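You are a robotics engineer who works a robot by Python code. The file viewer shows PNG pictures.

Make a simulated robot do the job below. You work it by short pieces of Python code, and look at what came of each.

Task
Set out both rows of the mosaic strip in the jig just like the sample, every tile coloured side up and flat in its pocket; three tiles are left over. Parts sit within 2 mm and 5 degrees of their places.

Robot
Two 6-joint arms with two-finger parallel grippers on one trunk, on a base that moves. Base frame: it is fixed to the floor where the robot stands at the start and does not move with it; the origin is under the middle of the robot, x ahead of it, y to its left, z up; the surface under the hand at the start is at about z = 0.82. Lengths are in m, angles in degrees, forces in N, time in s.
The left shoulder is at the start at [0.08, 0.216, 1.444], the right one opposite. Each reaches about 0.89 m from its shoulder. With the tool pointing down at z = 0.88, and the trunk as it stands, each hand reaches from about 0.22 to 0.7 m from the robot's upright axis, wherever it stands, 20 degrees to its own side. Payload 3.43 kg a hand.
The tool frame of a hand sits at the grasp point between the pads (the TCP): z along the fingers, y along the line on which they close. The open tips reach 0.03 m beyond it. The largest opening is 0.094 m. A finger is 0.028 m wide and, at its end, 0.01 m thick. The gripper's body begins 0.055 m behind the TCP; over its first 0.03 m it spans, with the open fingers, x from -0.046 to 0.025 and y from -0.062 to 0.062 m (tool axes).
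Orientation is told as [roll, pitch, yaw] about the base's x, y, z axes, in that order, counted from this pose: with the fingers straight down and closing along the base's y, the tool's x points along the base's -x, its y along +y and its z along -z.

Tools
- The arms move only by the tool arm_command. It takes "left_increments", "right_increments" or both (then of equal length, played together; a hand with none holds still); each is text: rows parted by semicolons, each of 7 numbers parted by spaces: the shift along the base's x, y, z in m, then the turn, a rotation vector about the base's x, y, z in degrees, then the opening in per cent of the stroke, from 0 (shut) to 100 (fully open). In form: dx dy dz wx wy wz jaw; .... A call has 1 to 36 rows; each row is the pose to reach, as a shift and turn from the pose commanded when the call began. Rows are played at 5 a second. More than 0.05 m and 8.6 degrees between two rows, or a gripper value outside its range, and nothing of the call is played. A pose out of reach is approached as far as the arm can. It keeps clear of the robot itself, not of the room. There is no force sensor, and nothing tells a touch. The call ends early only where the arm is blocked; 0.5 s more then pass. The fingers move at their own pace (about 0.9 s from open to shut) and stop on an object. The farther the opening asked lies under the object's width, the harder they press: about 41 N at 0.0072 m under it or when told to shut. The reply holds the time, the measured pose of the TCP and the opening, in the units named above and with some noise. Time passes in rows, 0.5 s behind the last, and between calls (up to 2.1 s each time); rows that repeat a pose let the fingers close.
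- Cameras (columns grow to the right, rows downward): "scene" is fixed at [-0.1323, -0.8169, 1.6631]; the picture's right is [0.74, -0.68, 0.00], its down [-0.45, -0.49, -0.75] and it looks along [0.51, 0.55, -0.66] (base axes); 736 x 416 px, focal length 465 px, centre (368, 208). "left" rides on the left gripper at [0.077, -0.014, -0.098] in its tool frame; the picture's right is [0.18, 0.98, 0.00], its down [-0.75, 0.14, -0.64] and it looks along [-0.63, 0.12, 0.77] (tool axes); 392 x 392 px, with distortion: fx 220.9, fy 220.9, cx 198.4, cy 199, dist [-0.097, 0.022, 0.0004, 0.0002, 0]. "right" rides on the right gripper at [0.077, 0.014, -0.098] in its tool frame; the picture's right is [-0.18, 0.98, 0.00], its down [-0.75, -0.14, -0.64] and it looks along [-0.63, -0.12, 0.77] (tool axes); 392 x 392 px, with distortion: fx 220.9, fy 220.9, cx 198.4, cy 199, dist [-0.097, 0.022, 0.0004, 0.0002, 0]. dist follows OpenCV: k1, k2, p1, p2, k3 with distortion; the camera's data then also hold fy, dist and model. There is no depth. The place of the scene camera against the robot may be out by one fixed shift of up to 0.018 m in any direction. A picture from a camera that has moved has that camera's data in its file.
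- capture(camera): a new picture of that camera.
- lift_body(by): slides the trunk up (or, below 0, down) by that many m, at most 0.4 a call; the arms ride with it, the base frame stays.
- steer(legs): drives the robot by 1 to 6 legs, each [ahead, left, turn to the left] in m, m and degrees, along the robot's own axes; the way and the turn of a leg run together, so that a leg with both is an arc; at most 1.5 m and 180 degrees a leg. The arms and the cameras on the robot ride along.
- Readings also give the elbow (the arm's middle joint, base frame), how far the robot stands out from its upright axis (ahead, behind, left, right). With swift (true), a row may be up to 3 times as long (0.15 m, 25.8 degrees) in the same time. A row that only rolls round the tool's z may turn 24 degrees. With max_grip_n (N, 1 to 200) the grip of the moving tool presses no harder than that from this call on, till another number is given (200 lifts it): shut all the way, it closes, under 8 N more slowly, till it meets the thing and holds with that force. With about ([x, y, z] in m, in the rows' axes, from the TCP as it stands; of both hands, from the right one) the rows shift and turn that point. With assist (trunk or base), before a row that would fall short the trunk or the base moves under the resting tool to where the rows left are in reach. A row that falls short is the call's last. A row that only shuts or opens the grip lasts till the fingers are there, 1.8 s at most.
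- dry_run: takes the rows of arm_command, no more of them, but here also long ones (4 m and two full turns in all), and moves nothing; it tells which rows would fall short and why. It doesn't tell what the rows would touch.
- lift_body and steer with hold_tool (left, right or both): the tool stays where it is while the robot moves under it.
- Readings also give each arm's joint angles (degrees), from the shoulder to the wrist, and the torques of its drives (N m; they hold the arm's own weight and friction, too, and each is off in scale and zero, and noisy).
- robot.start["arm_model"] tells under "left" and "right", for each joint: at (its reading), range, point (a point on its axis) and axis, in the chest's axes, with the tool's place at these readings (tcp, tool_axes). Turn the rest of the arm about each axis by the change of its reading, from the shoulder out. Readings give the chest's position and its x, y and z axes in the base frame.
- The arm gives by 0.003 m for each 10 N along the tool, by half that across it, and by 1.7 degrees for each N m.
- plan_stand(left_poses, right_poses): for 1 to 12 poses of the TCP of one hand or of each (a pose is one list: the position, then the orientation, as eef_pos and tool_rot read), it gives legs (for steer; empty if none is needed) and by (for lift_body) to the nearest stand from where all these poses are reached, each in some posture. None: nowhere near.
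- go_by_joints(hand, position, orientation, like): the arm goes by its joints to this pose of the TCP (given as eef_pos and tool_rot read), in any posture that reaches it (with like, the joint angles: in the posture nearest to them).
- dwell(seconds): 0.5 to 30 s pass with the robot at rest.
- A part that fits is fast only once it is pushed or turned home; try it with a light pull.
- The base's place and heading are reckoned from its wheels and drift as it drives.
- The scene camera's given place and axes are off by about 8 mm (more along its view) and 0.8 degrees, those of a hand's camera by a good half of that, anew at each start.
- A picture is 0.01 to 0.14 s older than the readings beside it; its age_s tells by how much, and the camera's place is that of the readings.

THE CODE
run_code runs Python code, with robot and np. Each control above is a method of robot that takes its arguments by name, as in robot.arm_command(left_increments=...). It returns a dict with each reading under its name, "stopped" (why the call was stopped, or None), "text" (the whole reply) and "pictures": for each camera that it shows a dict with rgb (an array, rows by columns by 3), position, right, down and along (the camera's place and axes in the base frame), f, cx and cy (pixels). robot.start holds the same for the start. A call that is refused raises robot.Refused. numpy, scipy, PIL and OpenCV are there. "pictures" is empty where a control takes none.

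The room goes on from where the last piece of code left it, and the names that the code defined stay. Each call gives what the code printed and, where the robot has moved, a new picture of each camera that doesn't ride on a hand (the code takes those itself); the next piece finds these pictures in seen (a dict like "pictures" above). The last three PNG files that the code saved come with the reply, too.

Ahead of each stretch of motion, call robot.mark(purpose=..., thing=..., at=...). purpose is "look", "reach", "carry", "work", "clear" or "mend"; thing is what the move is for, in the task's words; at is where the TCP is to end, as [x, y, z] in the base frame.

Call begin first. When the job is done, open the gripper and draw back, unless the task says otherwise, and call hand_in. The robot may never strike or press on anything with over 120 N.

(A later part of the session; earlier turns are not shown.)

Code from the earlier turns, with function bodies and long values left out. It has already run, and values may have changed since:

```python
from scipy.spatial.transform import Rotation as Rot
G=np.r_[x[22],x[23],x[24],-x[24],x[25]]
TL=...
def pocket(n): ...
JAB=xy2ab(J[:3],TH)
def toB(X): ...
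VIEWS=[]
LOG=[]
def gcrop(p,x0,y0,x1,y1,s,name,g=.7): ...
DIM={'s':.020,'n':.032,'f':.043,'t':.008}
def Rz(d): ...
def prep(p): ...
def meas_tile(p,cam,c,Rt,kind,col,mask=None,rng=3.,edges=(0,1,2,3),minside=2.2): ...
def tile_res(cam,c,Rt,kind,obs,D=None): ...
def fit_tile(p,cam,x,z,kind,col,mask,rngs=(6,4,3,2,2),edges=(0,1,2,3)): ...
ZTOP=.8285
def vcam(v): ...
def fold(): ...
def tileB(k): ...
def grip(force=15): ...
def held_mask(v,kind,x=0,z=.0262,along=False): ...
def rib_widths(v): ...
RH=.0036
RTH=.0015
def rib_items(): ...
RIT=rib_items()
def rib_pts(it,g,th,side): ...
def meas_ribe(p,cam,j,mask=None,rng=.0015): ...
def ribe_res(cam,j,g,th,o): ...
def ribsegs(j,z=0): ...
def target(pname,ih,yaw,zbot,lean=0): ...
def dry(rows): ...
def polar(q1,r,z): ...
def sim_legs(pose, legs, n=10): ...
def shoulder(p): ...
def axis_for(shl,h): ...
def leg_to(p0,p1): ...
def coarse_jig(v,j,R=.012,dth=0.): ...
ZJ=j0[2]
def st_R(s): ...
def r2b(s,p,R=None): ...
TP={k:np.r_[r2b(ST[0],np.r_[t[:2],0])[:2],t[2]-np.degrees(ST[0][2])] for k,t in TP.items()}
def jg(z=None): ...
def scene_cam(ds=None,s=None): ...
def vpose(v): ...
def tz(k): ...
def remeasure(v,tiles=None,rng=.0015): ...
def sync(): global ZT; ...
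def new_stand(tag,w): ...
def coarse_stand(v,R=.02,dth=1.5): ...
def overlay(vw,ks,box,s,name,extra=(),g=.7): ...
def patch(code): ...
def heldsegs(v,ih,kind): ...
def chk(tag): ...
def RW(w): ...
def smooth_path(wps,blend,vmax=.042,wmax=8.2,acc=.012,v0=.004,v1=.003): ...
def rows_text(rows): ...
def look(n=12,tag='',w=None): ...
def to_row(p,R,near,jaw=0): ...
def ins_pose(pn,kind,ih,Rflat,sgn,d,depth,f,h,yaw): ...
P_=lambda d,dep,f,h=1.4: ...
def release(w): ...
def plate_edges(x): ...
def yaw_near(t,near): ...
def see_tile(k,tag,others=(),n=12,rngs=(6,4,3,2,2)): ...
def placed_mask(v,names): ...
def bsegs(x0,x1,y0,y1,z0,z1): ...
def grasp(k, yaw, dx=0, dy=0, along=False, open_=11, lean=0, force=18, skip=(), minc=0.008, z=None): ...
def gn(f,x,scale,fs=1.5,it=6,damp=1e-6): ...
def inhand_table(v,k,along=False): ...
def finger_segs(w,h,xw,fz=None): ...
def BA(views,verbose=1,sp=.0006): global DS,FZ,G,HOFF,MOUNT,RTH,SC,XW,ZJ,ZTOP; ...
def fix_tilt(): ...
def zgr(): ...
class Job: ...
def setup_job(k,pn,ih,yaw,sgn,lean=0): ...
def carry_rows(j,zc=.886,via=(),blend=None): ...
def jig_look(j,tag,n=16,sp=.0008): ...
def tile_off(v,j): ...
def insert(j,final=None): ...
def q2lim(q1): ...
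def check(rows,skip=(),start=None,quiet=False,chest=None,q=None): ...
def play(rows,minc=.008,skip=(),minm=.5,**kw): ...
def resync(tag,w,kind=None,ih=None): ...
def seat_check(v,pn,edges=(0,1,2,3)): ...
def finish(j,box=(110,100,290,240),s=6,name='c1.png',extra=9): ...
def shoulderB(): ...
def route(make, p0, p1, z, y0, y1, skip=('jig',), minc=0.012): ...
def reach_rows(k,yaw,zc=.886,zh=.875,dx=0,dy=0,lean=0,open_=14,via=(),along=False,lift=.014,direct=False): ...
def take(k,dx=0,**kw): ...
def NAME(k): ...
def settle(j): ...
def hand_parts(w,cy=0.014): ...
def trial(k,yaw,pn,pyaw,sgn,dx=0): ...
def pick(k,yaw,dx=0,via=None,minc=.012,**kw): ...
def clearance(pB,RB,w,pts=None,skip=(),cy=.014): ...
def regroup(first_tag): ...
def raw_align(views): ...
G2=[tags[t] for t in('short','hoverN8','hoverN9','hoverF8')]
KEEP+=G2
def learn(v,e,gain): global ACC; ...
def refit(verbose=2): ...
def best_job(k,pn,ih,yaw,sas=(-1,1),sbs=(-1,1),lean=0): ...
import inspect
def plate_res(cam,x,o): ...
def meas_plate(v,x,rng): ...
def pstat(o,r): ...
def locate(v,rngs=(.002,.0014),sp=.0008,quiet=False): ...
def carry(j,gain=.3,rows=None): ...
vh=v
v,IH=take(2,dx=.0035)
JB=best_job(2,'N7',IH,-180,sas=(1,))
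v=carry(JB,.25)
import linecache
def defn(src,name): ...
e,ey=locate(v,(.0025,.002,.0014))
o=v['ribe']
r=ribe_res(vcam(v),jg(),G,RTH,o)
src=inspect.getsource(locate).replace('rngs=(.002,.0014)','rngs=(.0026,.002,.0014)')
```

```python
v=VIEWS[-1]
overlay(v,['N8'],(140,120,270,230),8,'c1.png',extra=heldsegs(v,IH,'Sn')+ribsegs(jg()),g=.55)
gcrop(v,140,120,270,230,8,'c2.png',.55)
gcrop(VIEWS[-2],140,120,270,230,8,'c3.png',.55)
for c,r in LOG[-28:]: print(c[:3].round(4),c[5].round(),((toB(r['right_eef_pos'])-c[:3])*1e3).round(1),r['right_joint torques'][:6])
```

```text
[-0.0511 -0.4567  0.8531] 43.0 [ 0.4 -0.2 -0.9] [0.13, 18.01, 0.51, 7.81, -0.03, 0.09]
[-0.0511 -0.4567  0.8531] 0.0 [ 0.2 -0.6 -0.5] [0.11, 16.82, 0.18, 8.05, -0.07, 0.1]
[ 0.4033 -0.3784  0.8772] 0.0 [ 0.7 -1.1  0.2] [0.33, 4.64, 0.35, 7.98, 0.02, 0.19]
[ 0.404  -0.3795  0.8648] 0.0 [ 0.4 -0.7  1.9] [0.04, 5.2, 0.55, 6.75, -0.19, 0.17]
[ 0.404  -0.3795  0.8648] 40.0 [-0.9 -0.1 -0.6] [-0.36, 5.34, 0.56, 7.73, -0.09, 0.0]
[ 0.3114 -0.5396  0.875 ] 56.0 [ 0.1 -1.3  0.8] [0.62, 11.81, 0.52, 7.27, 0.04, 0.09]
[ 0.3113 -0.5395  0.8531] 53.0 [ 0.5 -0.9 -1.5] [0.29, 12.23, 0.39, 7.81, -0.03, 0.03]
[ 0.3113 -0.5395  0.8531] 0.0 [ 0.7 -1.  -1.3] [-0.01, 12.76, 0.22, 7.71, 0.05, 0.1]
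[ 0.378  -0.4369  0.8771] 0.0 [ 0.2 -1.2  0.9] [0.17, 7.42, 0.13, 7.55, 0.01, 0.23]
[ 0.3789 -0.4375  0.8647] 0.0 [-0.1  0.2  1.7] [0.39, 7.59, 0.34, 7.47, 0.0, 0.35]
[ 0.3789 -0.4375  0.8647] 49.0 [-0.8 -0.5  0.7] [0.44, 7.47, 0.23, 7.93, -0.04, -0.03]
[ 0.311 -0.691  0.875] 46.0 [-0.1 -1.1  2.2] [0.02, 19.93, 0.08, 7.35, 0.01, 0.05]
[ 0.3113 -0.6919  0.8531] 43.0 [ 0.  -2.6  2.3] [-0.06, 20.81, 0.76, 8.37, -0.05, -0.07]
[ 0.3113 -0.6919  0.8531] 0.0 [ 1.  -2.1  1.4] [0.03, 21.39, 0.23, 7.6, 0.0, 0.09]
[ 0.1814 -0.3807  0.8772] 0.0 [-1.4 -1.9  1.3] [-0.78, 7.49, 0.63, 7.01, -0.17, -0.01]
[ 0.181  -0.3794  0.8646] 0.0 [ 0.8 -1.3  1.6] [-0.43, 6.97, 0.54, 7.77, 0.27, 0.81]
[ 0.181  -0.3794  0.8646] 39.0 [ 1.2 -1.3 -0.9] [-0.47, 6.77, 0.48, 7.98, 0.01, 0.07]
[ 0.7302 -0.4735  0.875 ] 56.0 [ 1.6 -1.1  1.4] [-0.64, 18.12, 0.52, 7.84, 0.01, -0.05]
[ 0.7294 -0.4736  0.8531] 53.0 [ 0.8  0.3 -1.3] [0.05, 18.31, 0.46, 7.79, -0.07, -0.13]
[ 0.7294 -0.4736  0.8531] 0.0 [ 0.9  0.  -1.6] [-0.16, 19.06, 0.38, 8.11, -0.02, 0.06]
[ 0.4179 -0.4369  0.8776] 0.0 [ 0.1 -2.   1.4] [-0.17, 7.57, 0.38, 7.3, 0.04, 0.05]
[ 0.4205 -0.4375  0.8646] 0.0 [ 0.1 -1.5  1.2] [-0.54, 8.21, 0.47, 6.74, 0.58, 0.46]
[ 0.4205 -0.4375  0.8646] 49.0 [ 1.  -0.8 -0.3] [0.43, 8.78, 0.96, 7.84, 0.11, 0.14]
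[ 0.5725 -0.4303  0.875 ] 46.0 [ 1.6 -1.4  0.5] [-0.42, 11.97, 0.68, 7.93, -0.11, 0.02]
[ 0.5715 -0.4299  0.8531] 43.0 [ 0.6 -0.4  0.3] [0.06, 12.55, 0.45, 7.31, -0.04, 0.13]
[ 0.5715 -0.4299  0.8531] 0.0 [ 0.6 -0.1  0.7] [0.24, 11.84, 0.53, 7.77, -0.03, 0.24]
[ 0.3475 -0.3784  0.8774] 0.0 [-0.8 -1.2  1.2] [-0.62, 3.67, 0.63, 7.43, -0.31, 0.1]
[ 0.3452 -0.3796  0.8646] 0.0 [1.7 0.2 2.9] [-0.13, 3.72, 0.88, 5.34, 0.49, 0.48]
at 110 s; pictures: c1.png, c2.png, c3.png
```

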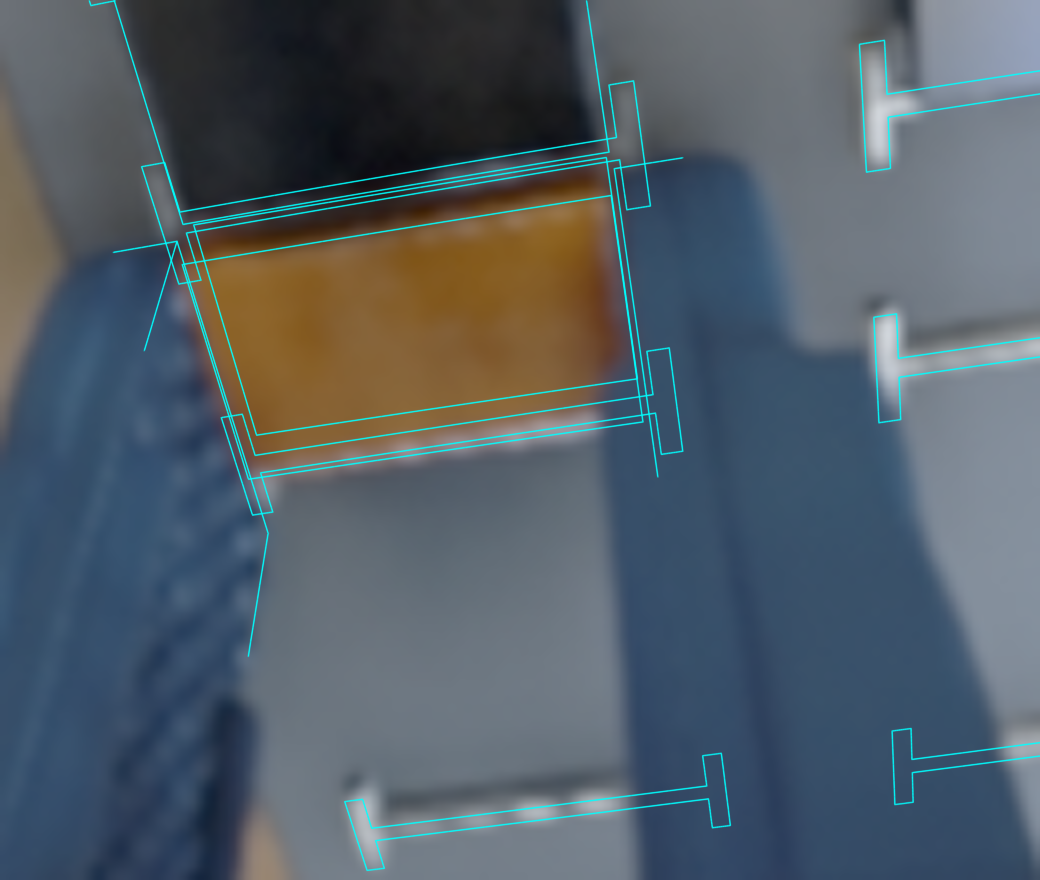

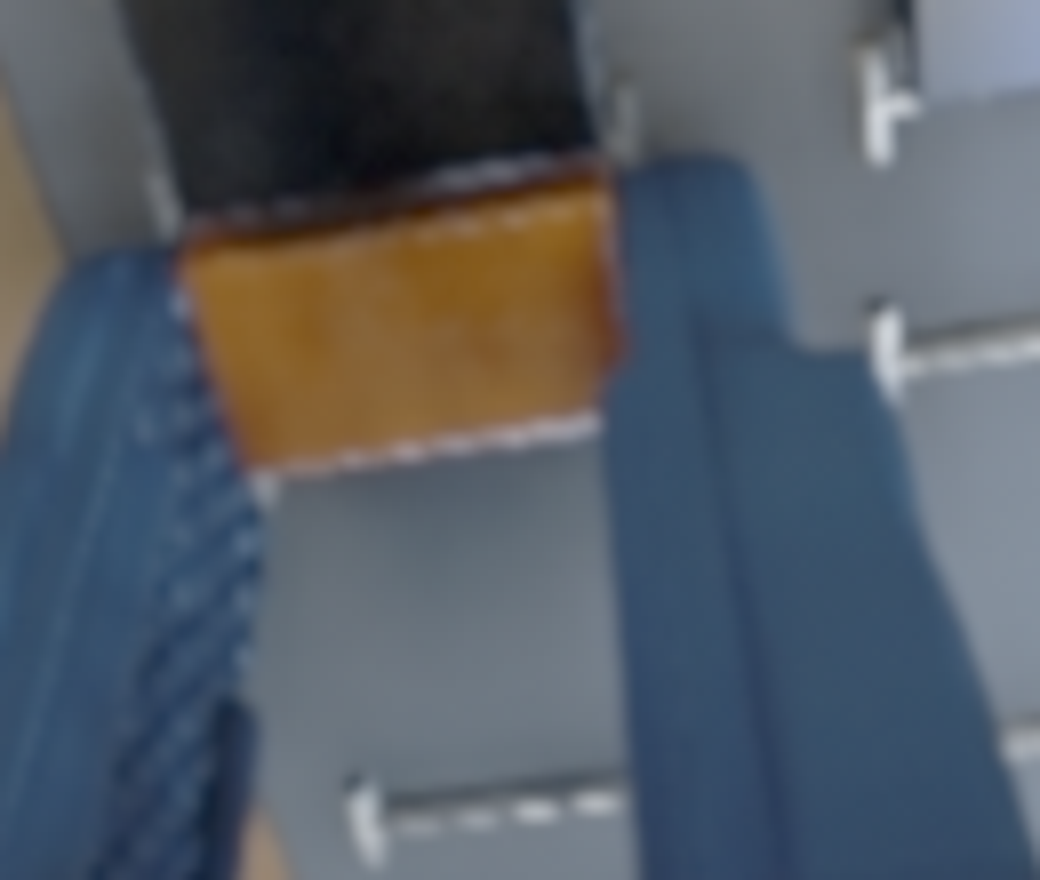

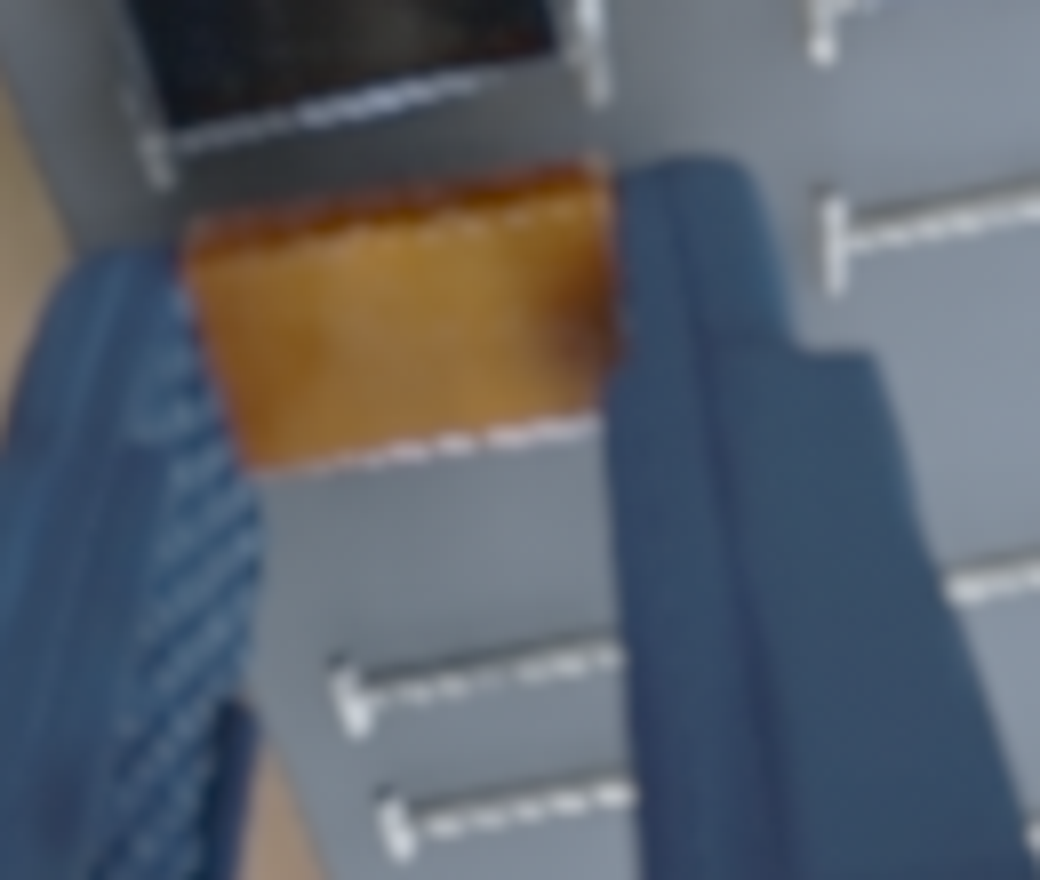

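```python
v=finish(JB,(130,90,290,240),7,extra=8)
gcrop(v,140,120,270,230,8,'c2.png',.55)
```

```text
release t 110.3 None 0.039
  located: n 26 33 rms 0.56 off mm [ 1.1  -0.9  -1.15] sd [0.17 0.13 0.16] deg [-0.11  0.21 -0.09]
  seat: edge residual px (model outside +) {'-a': (-1.7, 9), '-b': (-0.7, 9), '+a': (1.28, 9)}
at 110 s; pictures: scene, c1.png, c2.png
```

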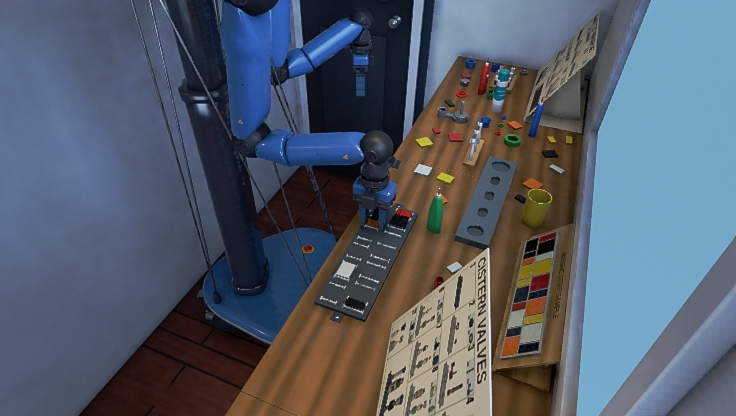

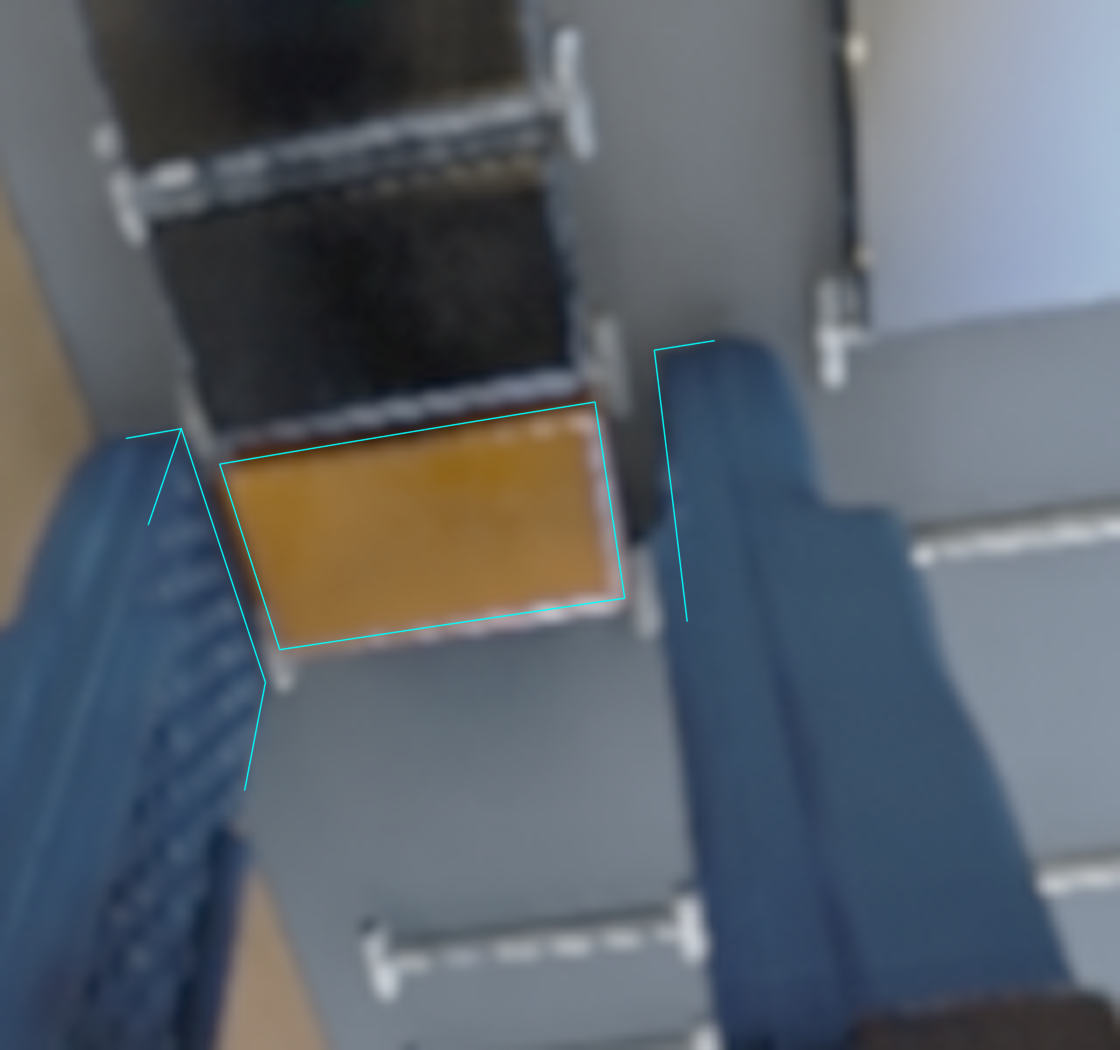

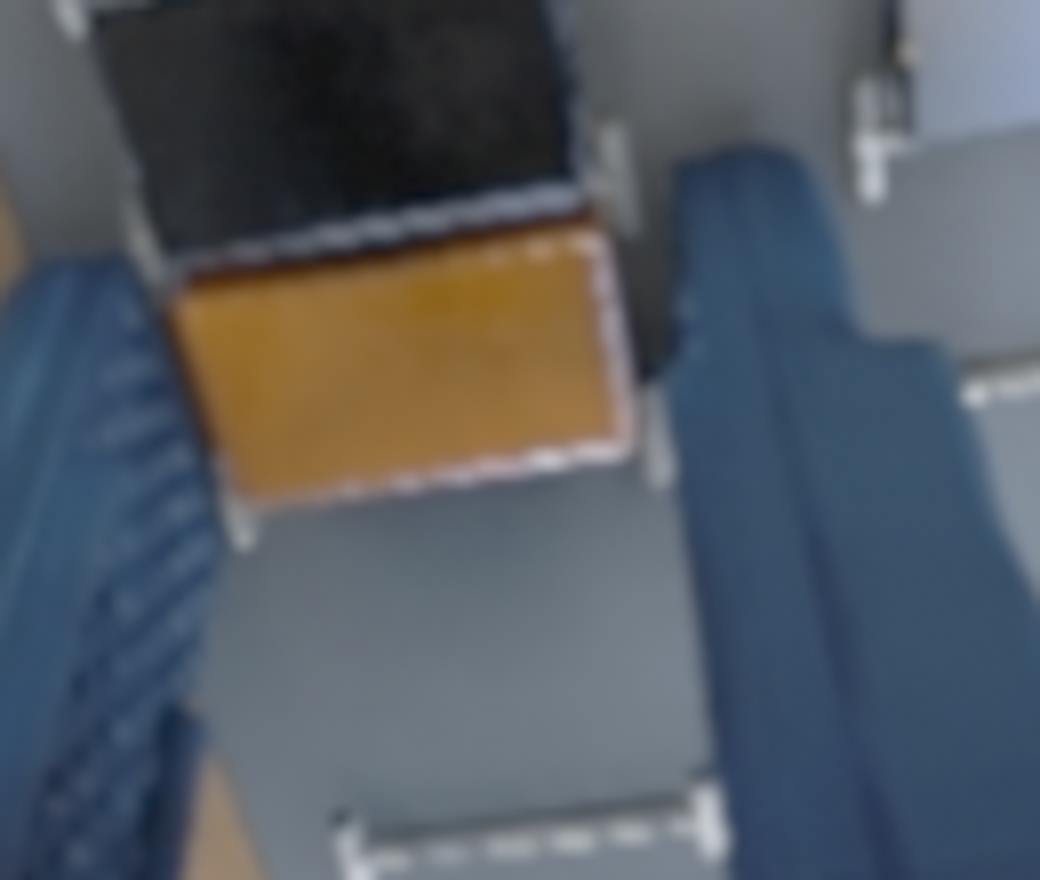

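```python
def settle(j):
    v,o=insert(j); assert o[2]<-.6,'not in'; return v
trial(4,-101,'N6',-180,(1,1))
v=pick(4,-101)
overlay(v,[4,3],(40,20,360,280),3,'c1.png')
```

```text
yaw -101
14 rows ik 0.0000 {'body': 10.9, 'wrist': 5.6, 'elbow': 70.0, 'roll': 79, 'yaw': 86.7} [('green', 42, 'body', 4), ('greenpin', 55, 'body', 4), ('rack', 56, 'finger', 13)]
1 rows ik 0.0000 {'body': 64.0, 'wrist': 17.6, 'elbow': 66.3, 'roll': 123, 'yaw': 92.6} [('rack', 49, 'finger', 0), ('block', 64, 'finger', 0), ('heads', 66, 'body', 0)]
14 rows ik 0.0000 {'body': 5.0, 'wrist': 7.8, 'elbow': 67.1, 'roll': 82, 'yaw': 82.1} [('green', 39, 'body', 8), ('greenpin', 51, 'body', 8), ('rack', 57, 'finger', 0)]
14 rows ik 0.0000 {'body': 10.9, 'wrist': 5.6, 'elbow': 70.0, 'roll': 79, 'yaw': 86.7} [('green', 42, 'body', 4), ('greenpin', 55, 'body', 4), ('rack', 56, 'finger', 13)]
  t 114.0 err [ 0.6 -2.1 -0.1] open 0.0453 chest z 1.3843 tq [0.6, 15.99, 0.27, 8.05]
  tile 4 ('yellow', 'Bn') moved mm [-1.1  1. ] deg -0.4 n 45 rms 0.20
at 114 s; pictures: scene, c1.png
```

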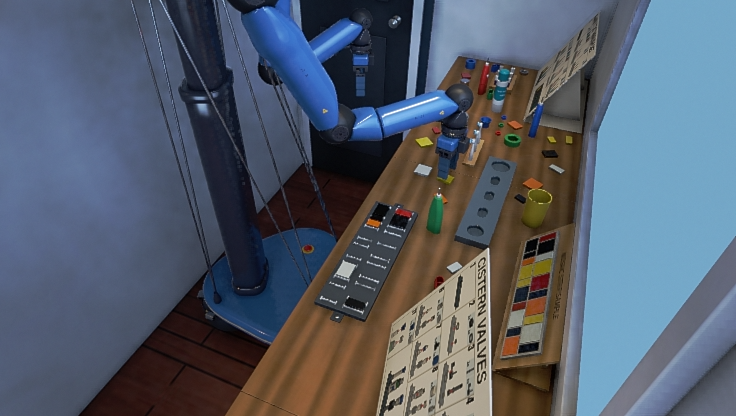

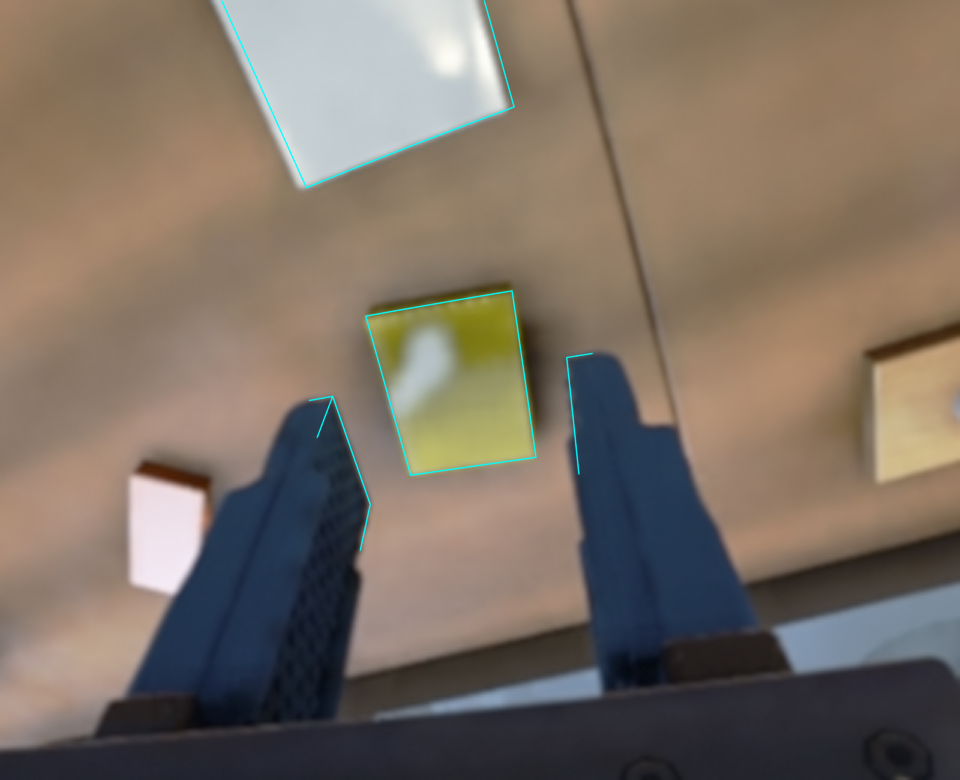

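```python
v,IH=take(4)
JB=best_job(4,'N6',IH,-180,sas=(1,))
v=carry(JB,.25)
print(tile_off(v,JB).round(2))
overlay(v,['N7','N8','N9','F8'],(80,20,360,280),4,'c1.png',extra=heldsegs(v,IH,'Bn')+ribsegs(jg()),g=.55)
```

```text
3 rows ik 0.0000 {'body': 63.9, 'wrist': 14.4, 'elbow': 66.6, 'roll': 122, 'yaw': 92.6} [('rack', 52, 'finger', 2), ('block', 65, 'finger', 2), ('heads', 67, 'body', 2)]
  t 115.5 err [ 2.7 -2.   0.4] open 0.0438 chest z 1.3841 tq [-0.04, 16.3, 0.38, 7.8]
  grip t 117.1 stop None open 0.0315 err [ 2.6 -1.5  0.4]
  in hand [-1.04  0.   27.  ] (0.62, 27, 0.17, [-0.07, -0.05, -0.15])
  corner (1, 1) 5.0
13 rows ik 0.0000 {'body': 5.2, 'wrist': 7.8, 'elbow': 67.5, 'roll': 82, 'yaw': 82.2} [('green', 39, 'body', 7), ('greenpin', 52, 'body', 7), ('rack', 58, 'finger', 0)]
  t 120.1 err [ 0.2 -1.2  2.1] open 0.0315 chest z 1.3841 tq [-0.29, 3.67, 0.46, 7.3]
  located: n 27 35 rms 0.42 off mm [-0.28  0.22  0.97] sd [0.16 0.15 0.18] deg [-0.24  0.2  -0.36]
[-1.04 -0.41  9.96]
at 120 s; pictures: scene, c1.png
```

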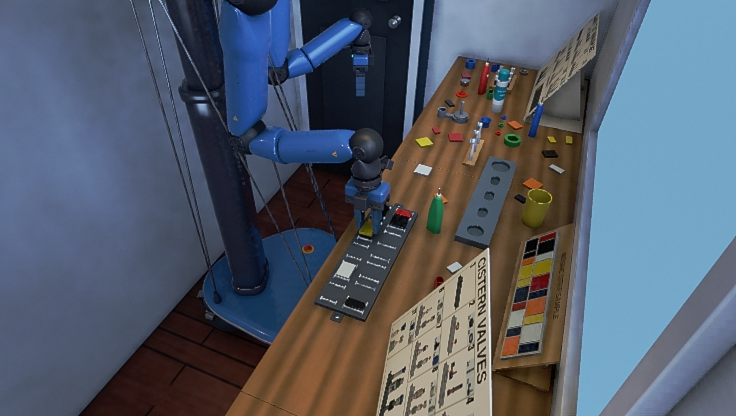

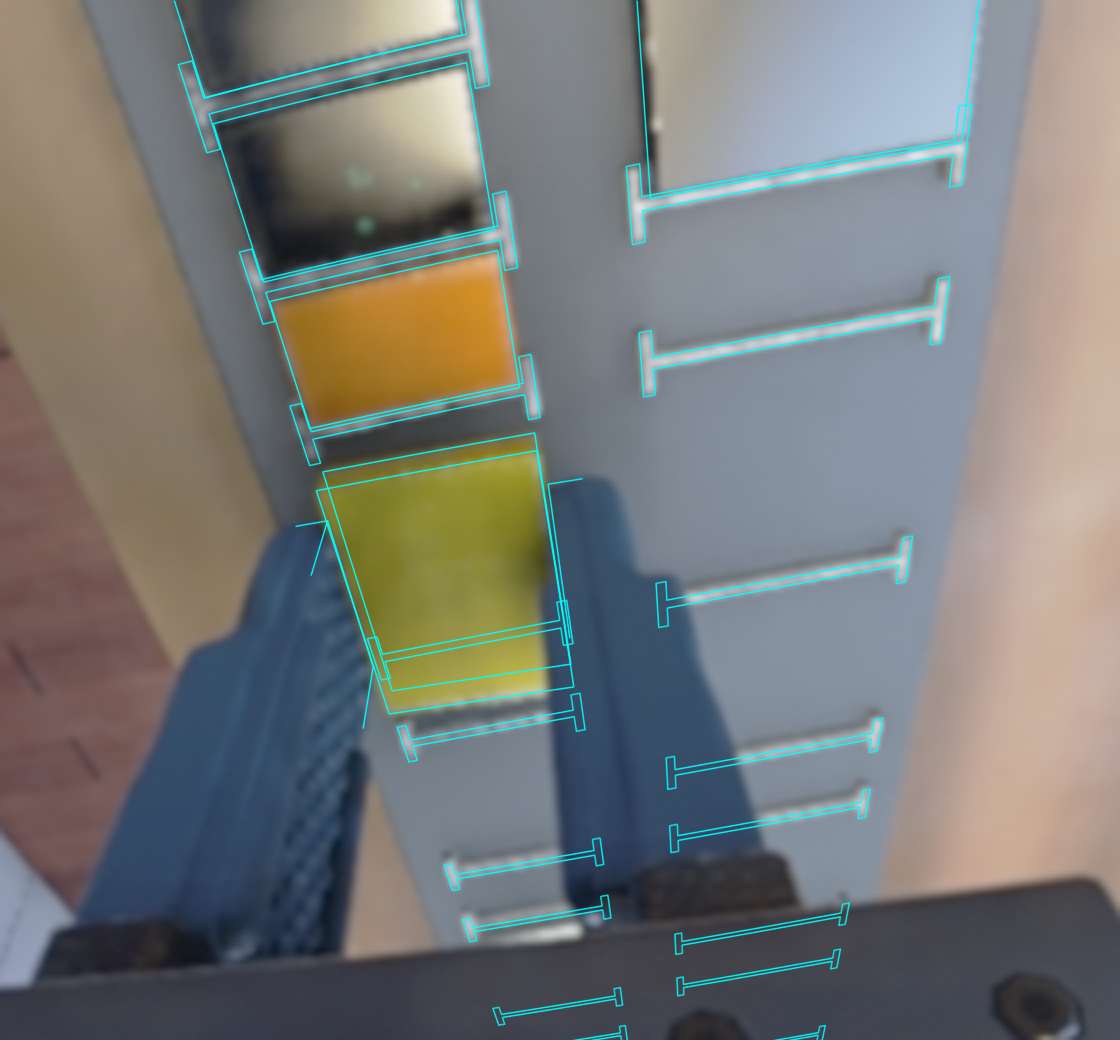

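```python
v=settle(JB)
v=finish(JB,(100,70,290,240),6,extra=8)
trial(3,-183,'F1',-180,(-1,1))
```

```text
9 rows ik 0.0001 {'body': 5.0, 'wrist': 10.1, 'elbow': 107.9, 'roll': 83, 'yaw': 80.0} [('green', 100, 'body', 8), ('greenpin', 112, 'cam', 8)]
  t 122.2 err [0.9 0.2 0.6] open 0.0315 chest z 1.3836 tq [-0.87, 3.9, 0.72, 7.32]
  located: n 26 31 rms 0.37 off mm [-0.14  0.15  0.26] sd [0.15 0.14 0.17] deg [-0.24  0.4  -0.15]
  tile rel pocket (a,b, underside vs rib top) mm [-0.29  0.01 -3.52] aimed depth 3.6
  release t 123.2 None 0.041
  located: n 31 33 rms 0.44 off mm [ 0.89  0.45 -0.39] sd [0.13 0.11 0.16] deg [-0.13  0.43 -0.14]
  seat: edge residual px (model outside +) {'-a': (-1.0, 9), '-b': (-0.52, 9), '+a': (0.49, 9), '+b': (-0.46, 7)}
yaw -183
11 rows ik 0.0000 {'body': 5.7, 'wrist': 5.4, 'elbow': 81.1, 'roll': 34, 'yaw': 80.0} [('green', 63, 'body', 4), ('greenpin', 76, 'body', 4), ('rack', 87, 'finger', 10)]
1 rows ik 0.0000 {'body': 56.1, 'wrist': 14.3, 'elbow': 77.6, 'roll': 34, 'yaw': 85.5} [('rack', 83, 'finger', 0), ('heads', 84, 'cam', 0)]
16 rows ik 0.0000 {'body': 7.2, 'wrist': 6.7, 'elbow': 78.4, 'roll': 35, 'yaw': 49.1} [('green', 30, 'body', 7), ('greenpin', 43, 'body', 7), ('board1', 51, 'finger', 15)]
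at 123 s; pictures: scene, c1.png
```

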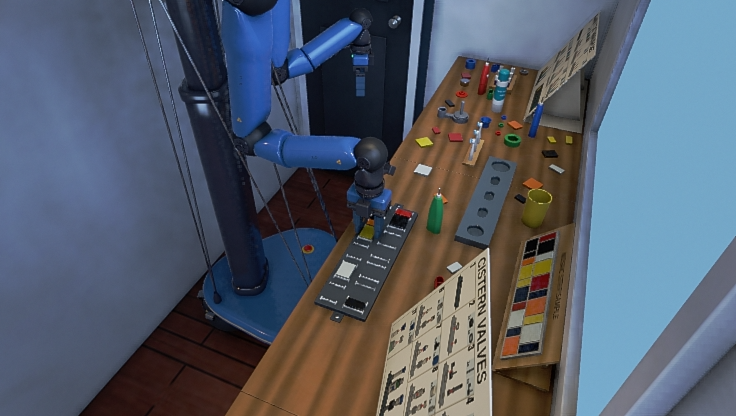

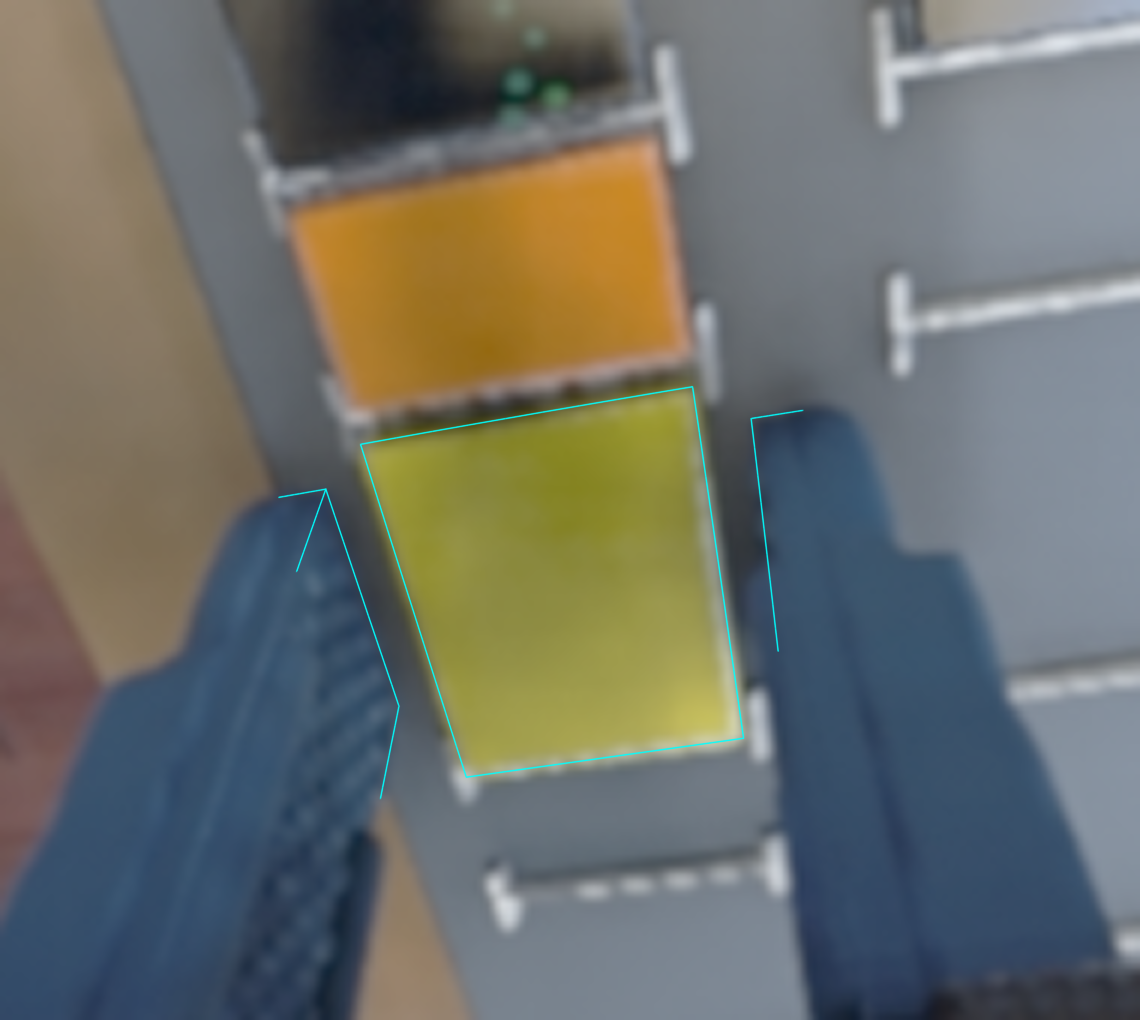

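```python
def vt(tag): return [w for w in VIEWS if w['tag']==tag][-1]
def fit_placed(pn,views,show=True):
    col,kind=TL[pn][:2]; c0=np.r_[JAB+pocket(pn),tz(pn)]; x=np.zeros(6); cams=[vcam(w) for w in views]
    pose=lambda y:(c0+y[:3]/1e3,Rot.from_rotvec(np.radians(y[3:])).as_matrix()@Rz(90))
    for rg in(2.9,2.,2.):
        O=[]
        for w,c in zip(views,cams):
            rel=c0-c['position']
            if rel@c['along']<.62*np.linalg.norm(rel): O.append(np.zeros((0,7))); continue
            o=meas_tile(w,c,*pose(x),kind,col,w['mask'],rg); O.append(o[o[:,1]==0] if col!='black' else o)
        x,r,sd=gn(lambda y:np.concatenate([tile_res(c,*pose(y),kind,o)/.6 for c,o in zip(cams,O) if len(o)]+[y/[3,3,6,8,8,5]]),x,1.,1.5)
    if show: print(pn,col,'a,b,z',x[:3].round(1),'tilt',x[3:5].round(1),'yaw',x[5].round(1),'sd',sd.round(1),[len(o) for o in O],'rms %.2f'%(.6*np.sqrt(np.mean(r**2))))
    return x
for pn,tags in (('N7',['relN7','hoverN6','inN6','relN6']),('N6',['relN6']),('F9',['relF9','hoverN7','inN7','relN7']),('N2',['relN2','hoverN7','relN7','hoverN6']),('N8',['relN8','hoverN9','relN9','hoverN7','relN7','relN6'])):
    fit_placed(pn,[vt(t) for t in tags])
```

```text
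N7 orange a,b,z [-0.1 -0.3  1.6] tilt [0.4 1. ] yaw 0.3 sd [0.1 0.1 0.3 1.2 0.8 0.4] [27, 36, 24, 35] rms 0.27
N6 yellow a,b,z [ 0.7 -0.3  2. ] tilt [ 0.6 -0.4] yaw -0.3 sd [0.4 0.1 0.7 1.4 0.7 0.5] [36] rms 0.14
F9 red a,b,z [ 0.1 -0.3  2.5] tilt [3.1 0.5] yaw -1.0 sd [0.1 0.1 0.2 0.4 0.9 0.3] [25, 17, 18, 20] rms 0.55
N2 white a,b,z [ 3.8 -0.5  7.4] tilt [ 0.5 -3.8] yaw -0.1 sd [1.2 0.1 2.1 1.4 1.6 0.6] [28, 0, 0, 0] rms 0.24
N8 black a,b,z [-0.5 -0.8  2. ] tilt [  1.5 -15.4] yaw -0.5 sd [0.1 0.1 0.2 0.7 0.7 0.4] [23, 16, 27, 30, 31, 31] rms 0.66
at 123 s; pictures: none, as the robot has not moved
```

```python
overlay(vt('relN7'),['F9','F8','N9','N8'],(100,0,370,170),5,'c1.png',g=.7)
gcrop(vt('relN7'),100,0,370,170,5,'c2.png',.7)
gcrop(vt('relN6'),100,0,370,170,5,'c3.png',.7)
```

```text
at 123 s; pictures: c1.png, c2.png, c3.png
```

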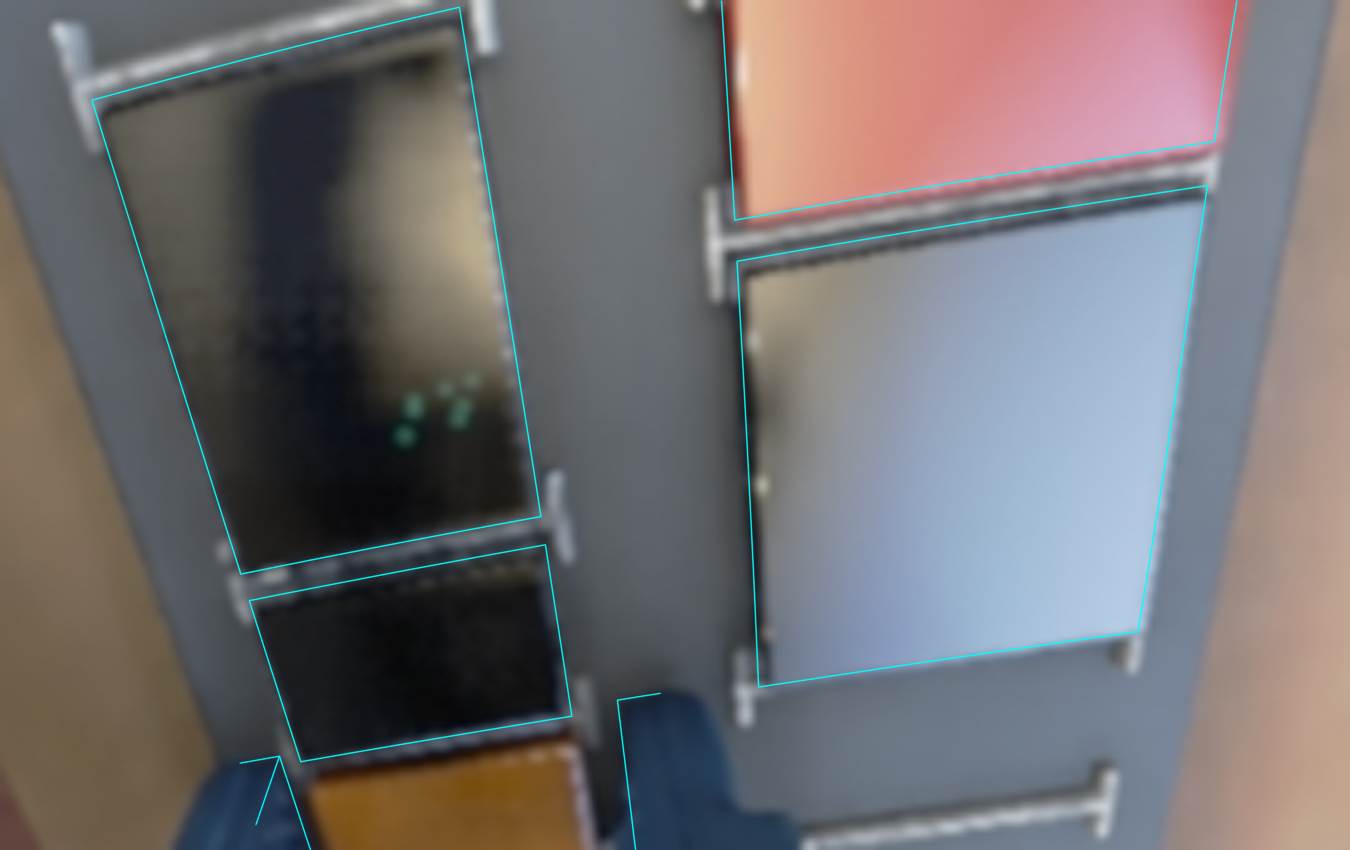

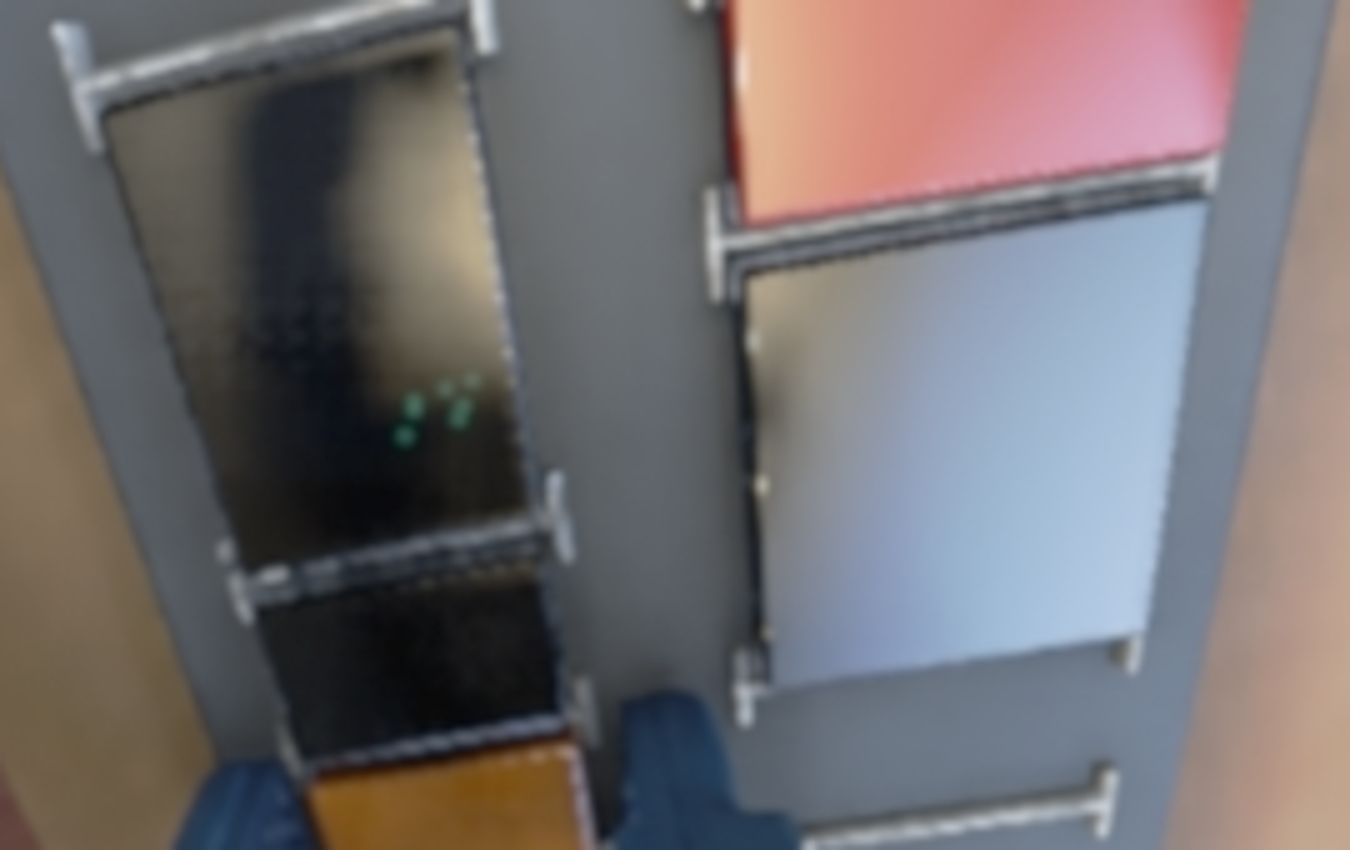

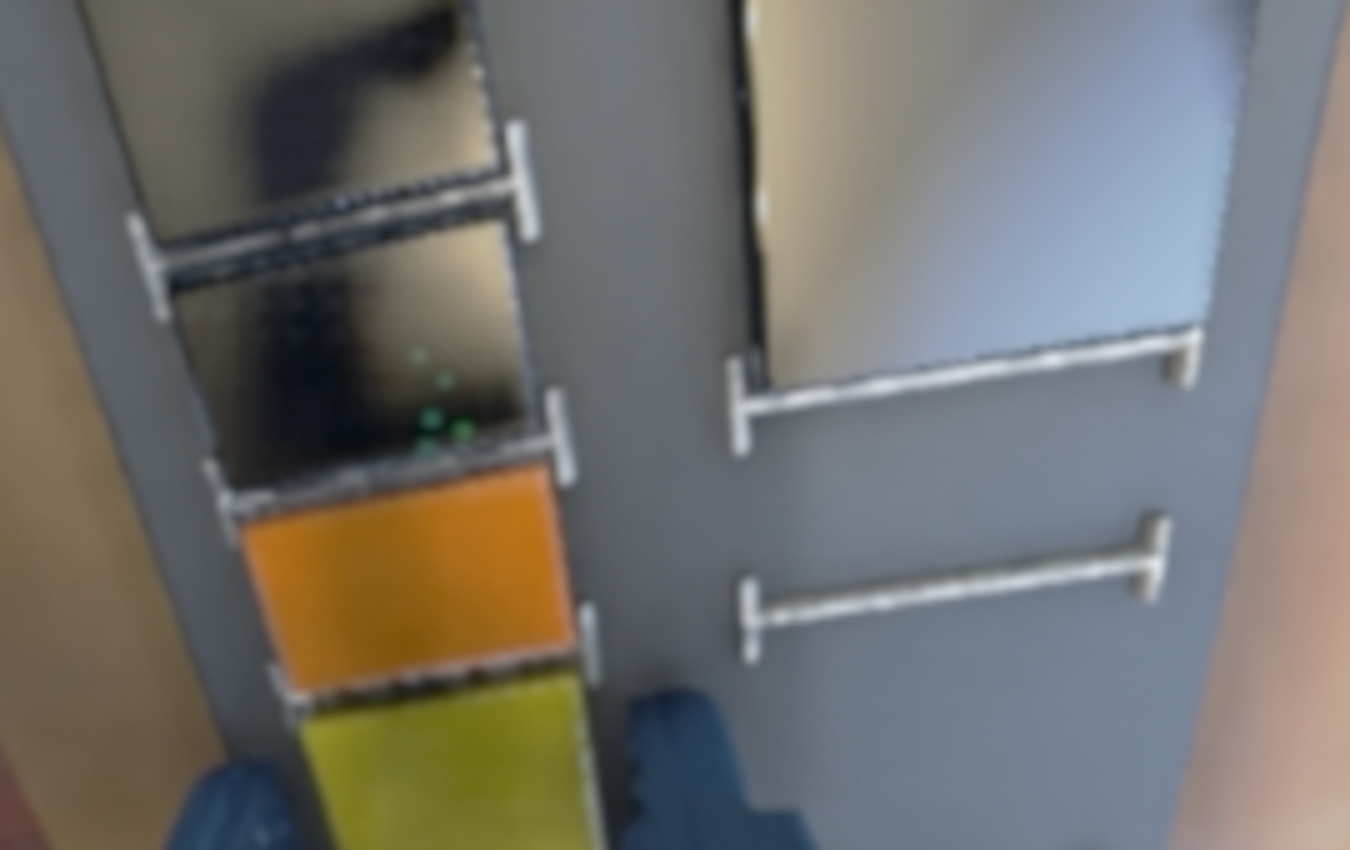

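```python
def tz(k): return ZTOP if not isinstance(k,str) else ZJ-RH+DIM['t']+.0015
v=pick(3,-183)
overlay(v,[3],(40,20,360,280),3,'c1.png')
```

```text
11 rows ik 0.0000 {'body': 5.7, 'wrist': 5.4, 'elbow': 81.1, 'roll': 34, 'yaw': 80.0} [('green', 63, 'body', 4), ('greenpin', 76, 'body', 4), ('rack', 87, 'finger', 10)]
  t 126.0 err [ 2.3 -0.5 -0.4] open 0.0562 chest z 1.3836 tq [0.48, 12.78, 0.79, 7.82]
  tile 3 ('white', 'Bf') moved mm [-1.6 -1. ] deg -0.1 n 36 rms 0.26
at 126 s; pictures: scene, c1.png
```

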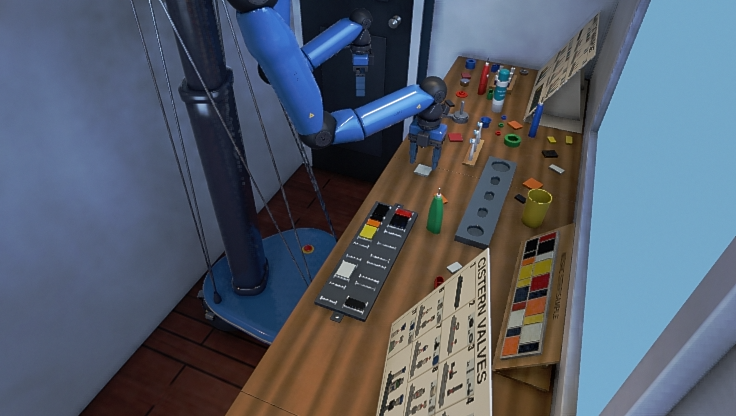

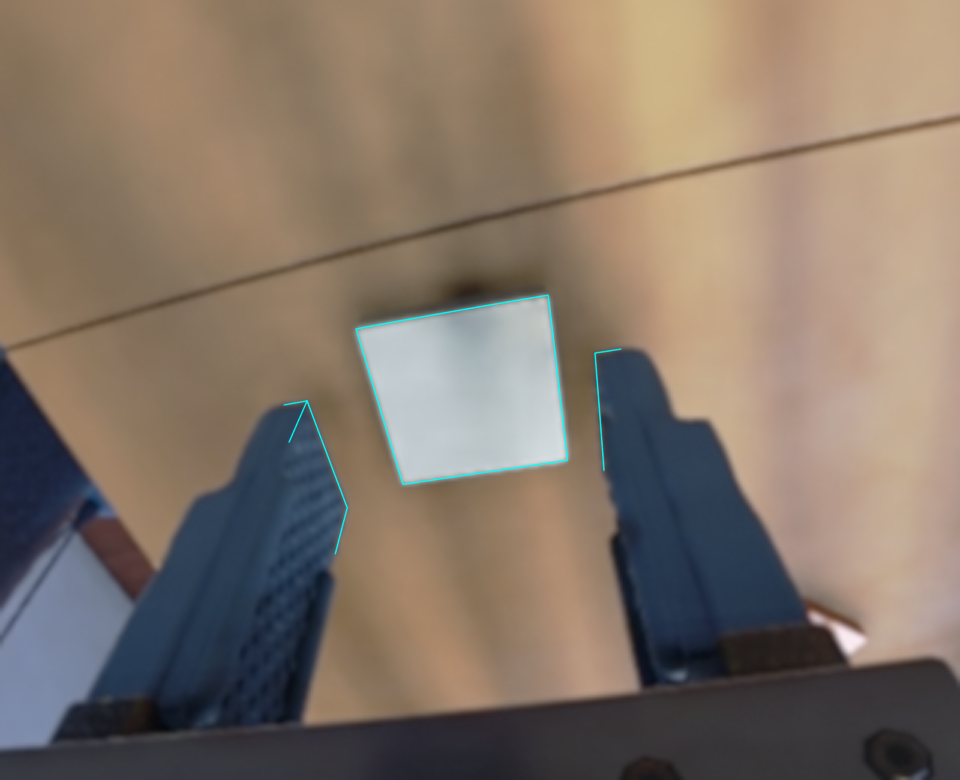

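```python
v,IH=take(3)
JB=best_job(3,'F1',IH,-180,sas=(-1,))
v=carry(JB,.25)
print(tile_off(v,JB).round(2))
overlay(v,['N2','F0'],(40,20,360,280),4,'c1.png',extra=heldsegs(v,IH,'Bf')+ribsegs(jg()),g=.55)
```

```text
3 rows ik 0.0000 {'body': 56.0, 'wrist': 11.0, 'elbow': 77.7, 'roll': 34, 'yaw': 85.5} [('heads', 83, 'cam', 2), ('rack', 84, 'finger', 2)]
  t 127.2 err [ 1.9 -0.5 -0.6] open 0.0534 chest z 1.3836 tq [0.71, 12.34, 1.09, 7.72]
  grip t 128.4 stop None open 0.0414 err [ 2.2 -1.1  0. ]
  in hand [-0.56  0.   27.  ] (0.38, 23, 0.55, [-0.11, -0.57, -0.67])
  corner (-1, 1) 7.0
16 rows ik 0.0001 {'body': 7.3, 'wrist': 6.7, 'elbow': 78.6, 'roll': 35, 'yaw': 49.0} [('green', 30, 'body', 7), ('greenpin', 42, 'body', 7), ('board1', 51, 'finger', 15)]
  t 132.1 err [ 1.1 -0.8 -1.1] open 0.0414 chest z 1.3836 tq [-0.62, 9.87, 0.39, 7.85]
  located: n 32 28 rms 0.58 off mm [ 0.78 -0.7  -1.44] sd [0.13 0.11 0.18] deg [-0.22  0.22 -0.48]
[ 1.31 -1.46  7.54]
at 132 s; pictures: scene, c1.png
```

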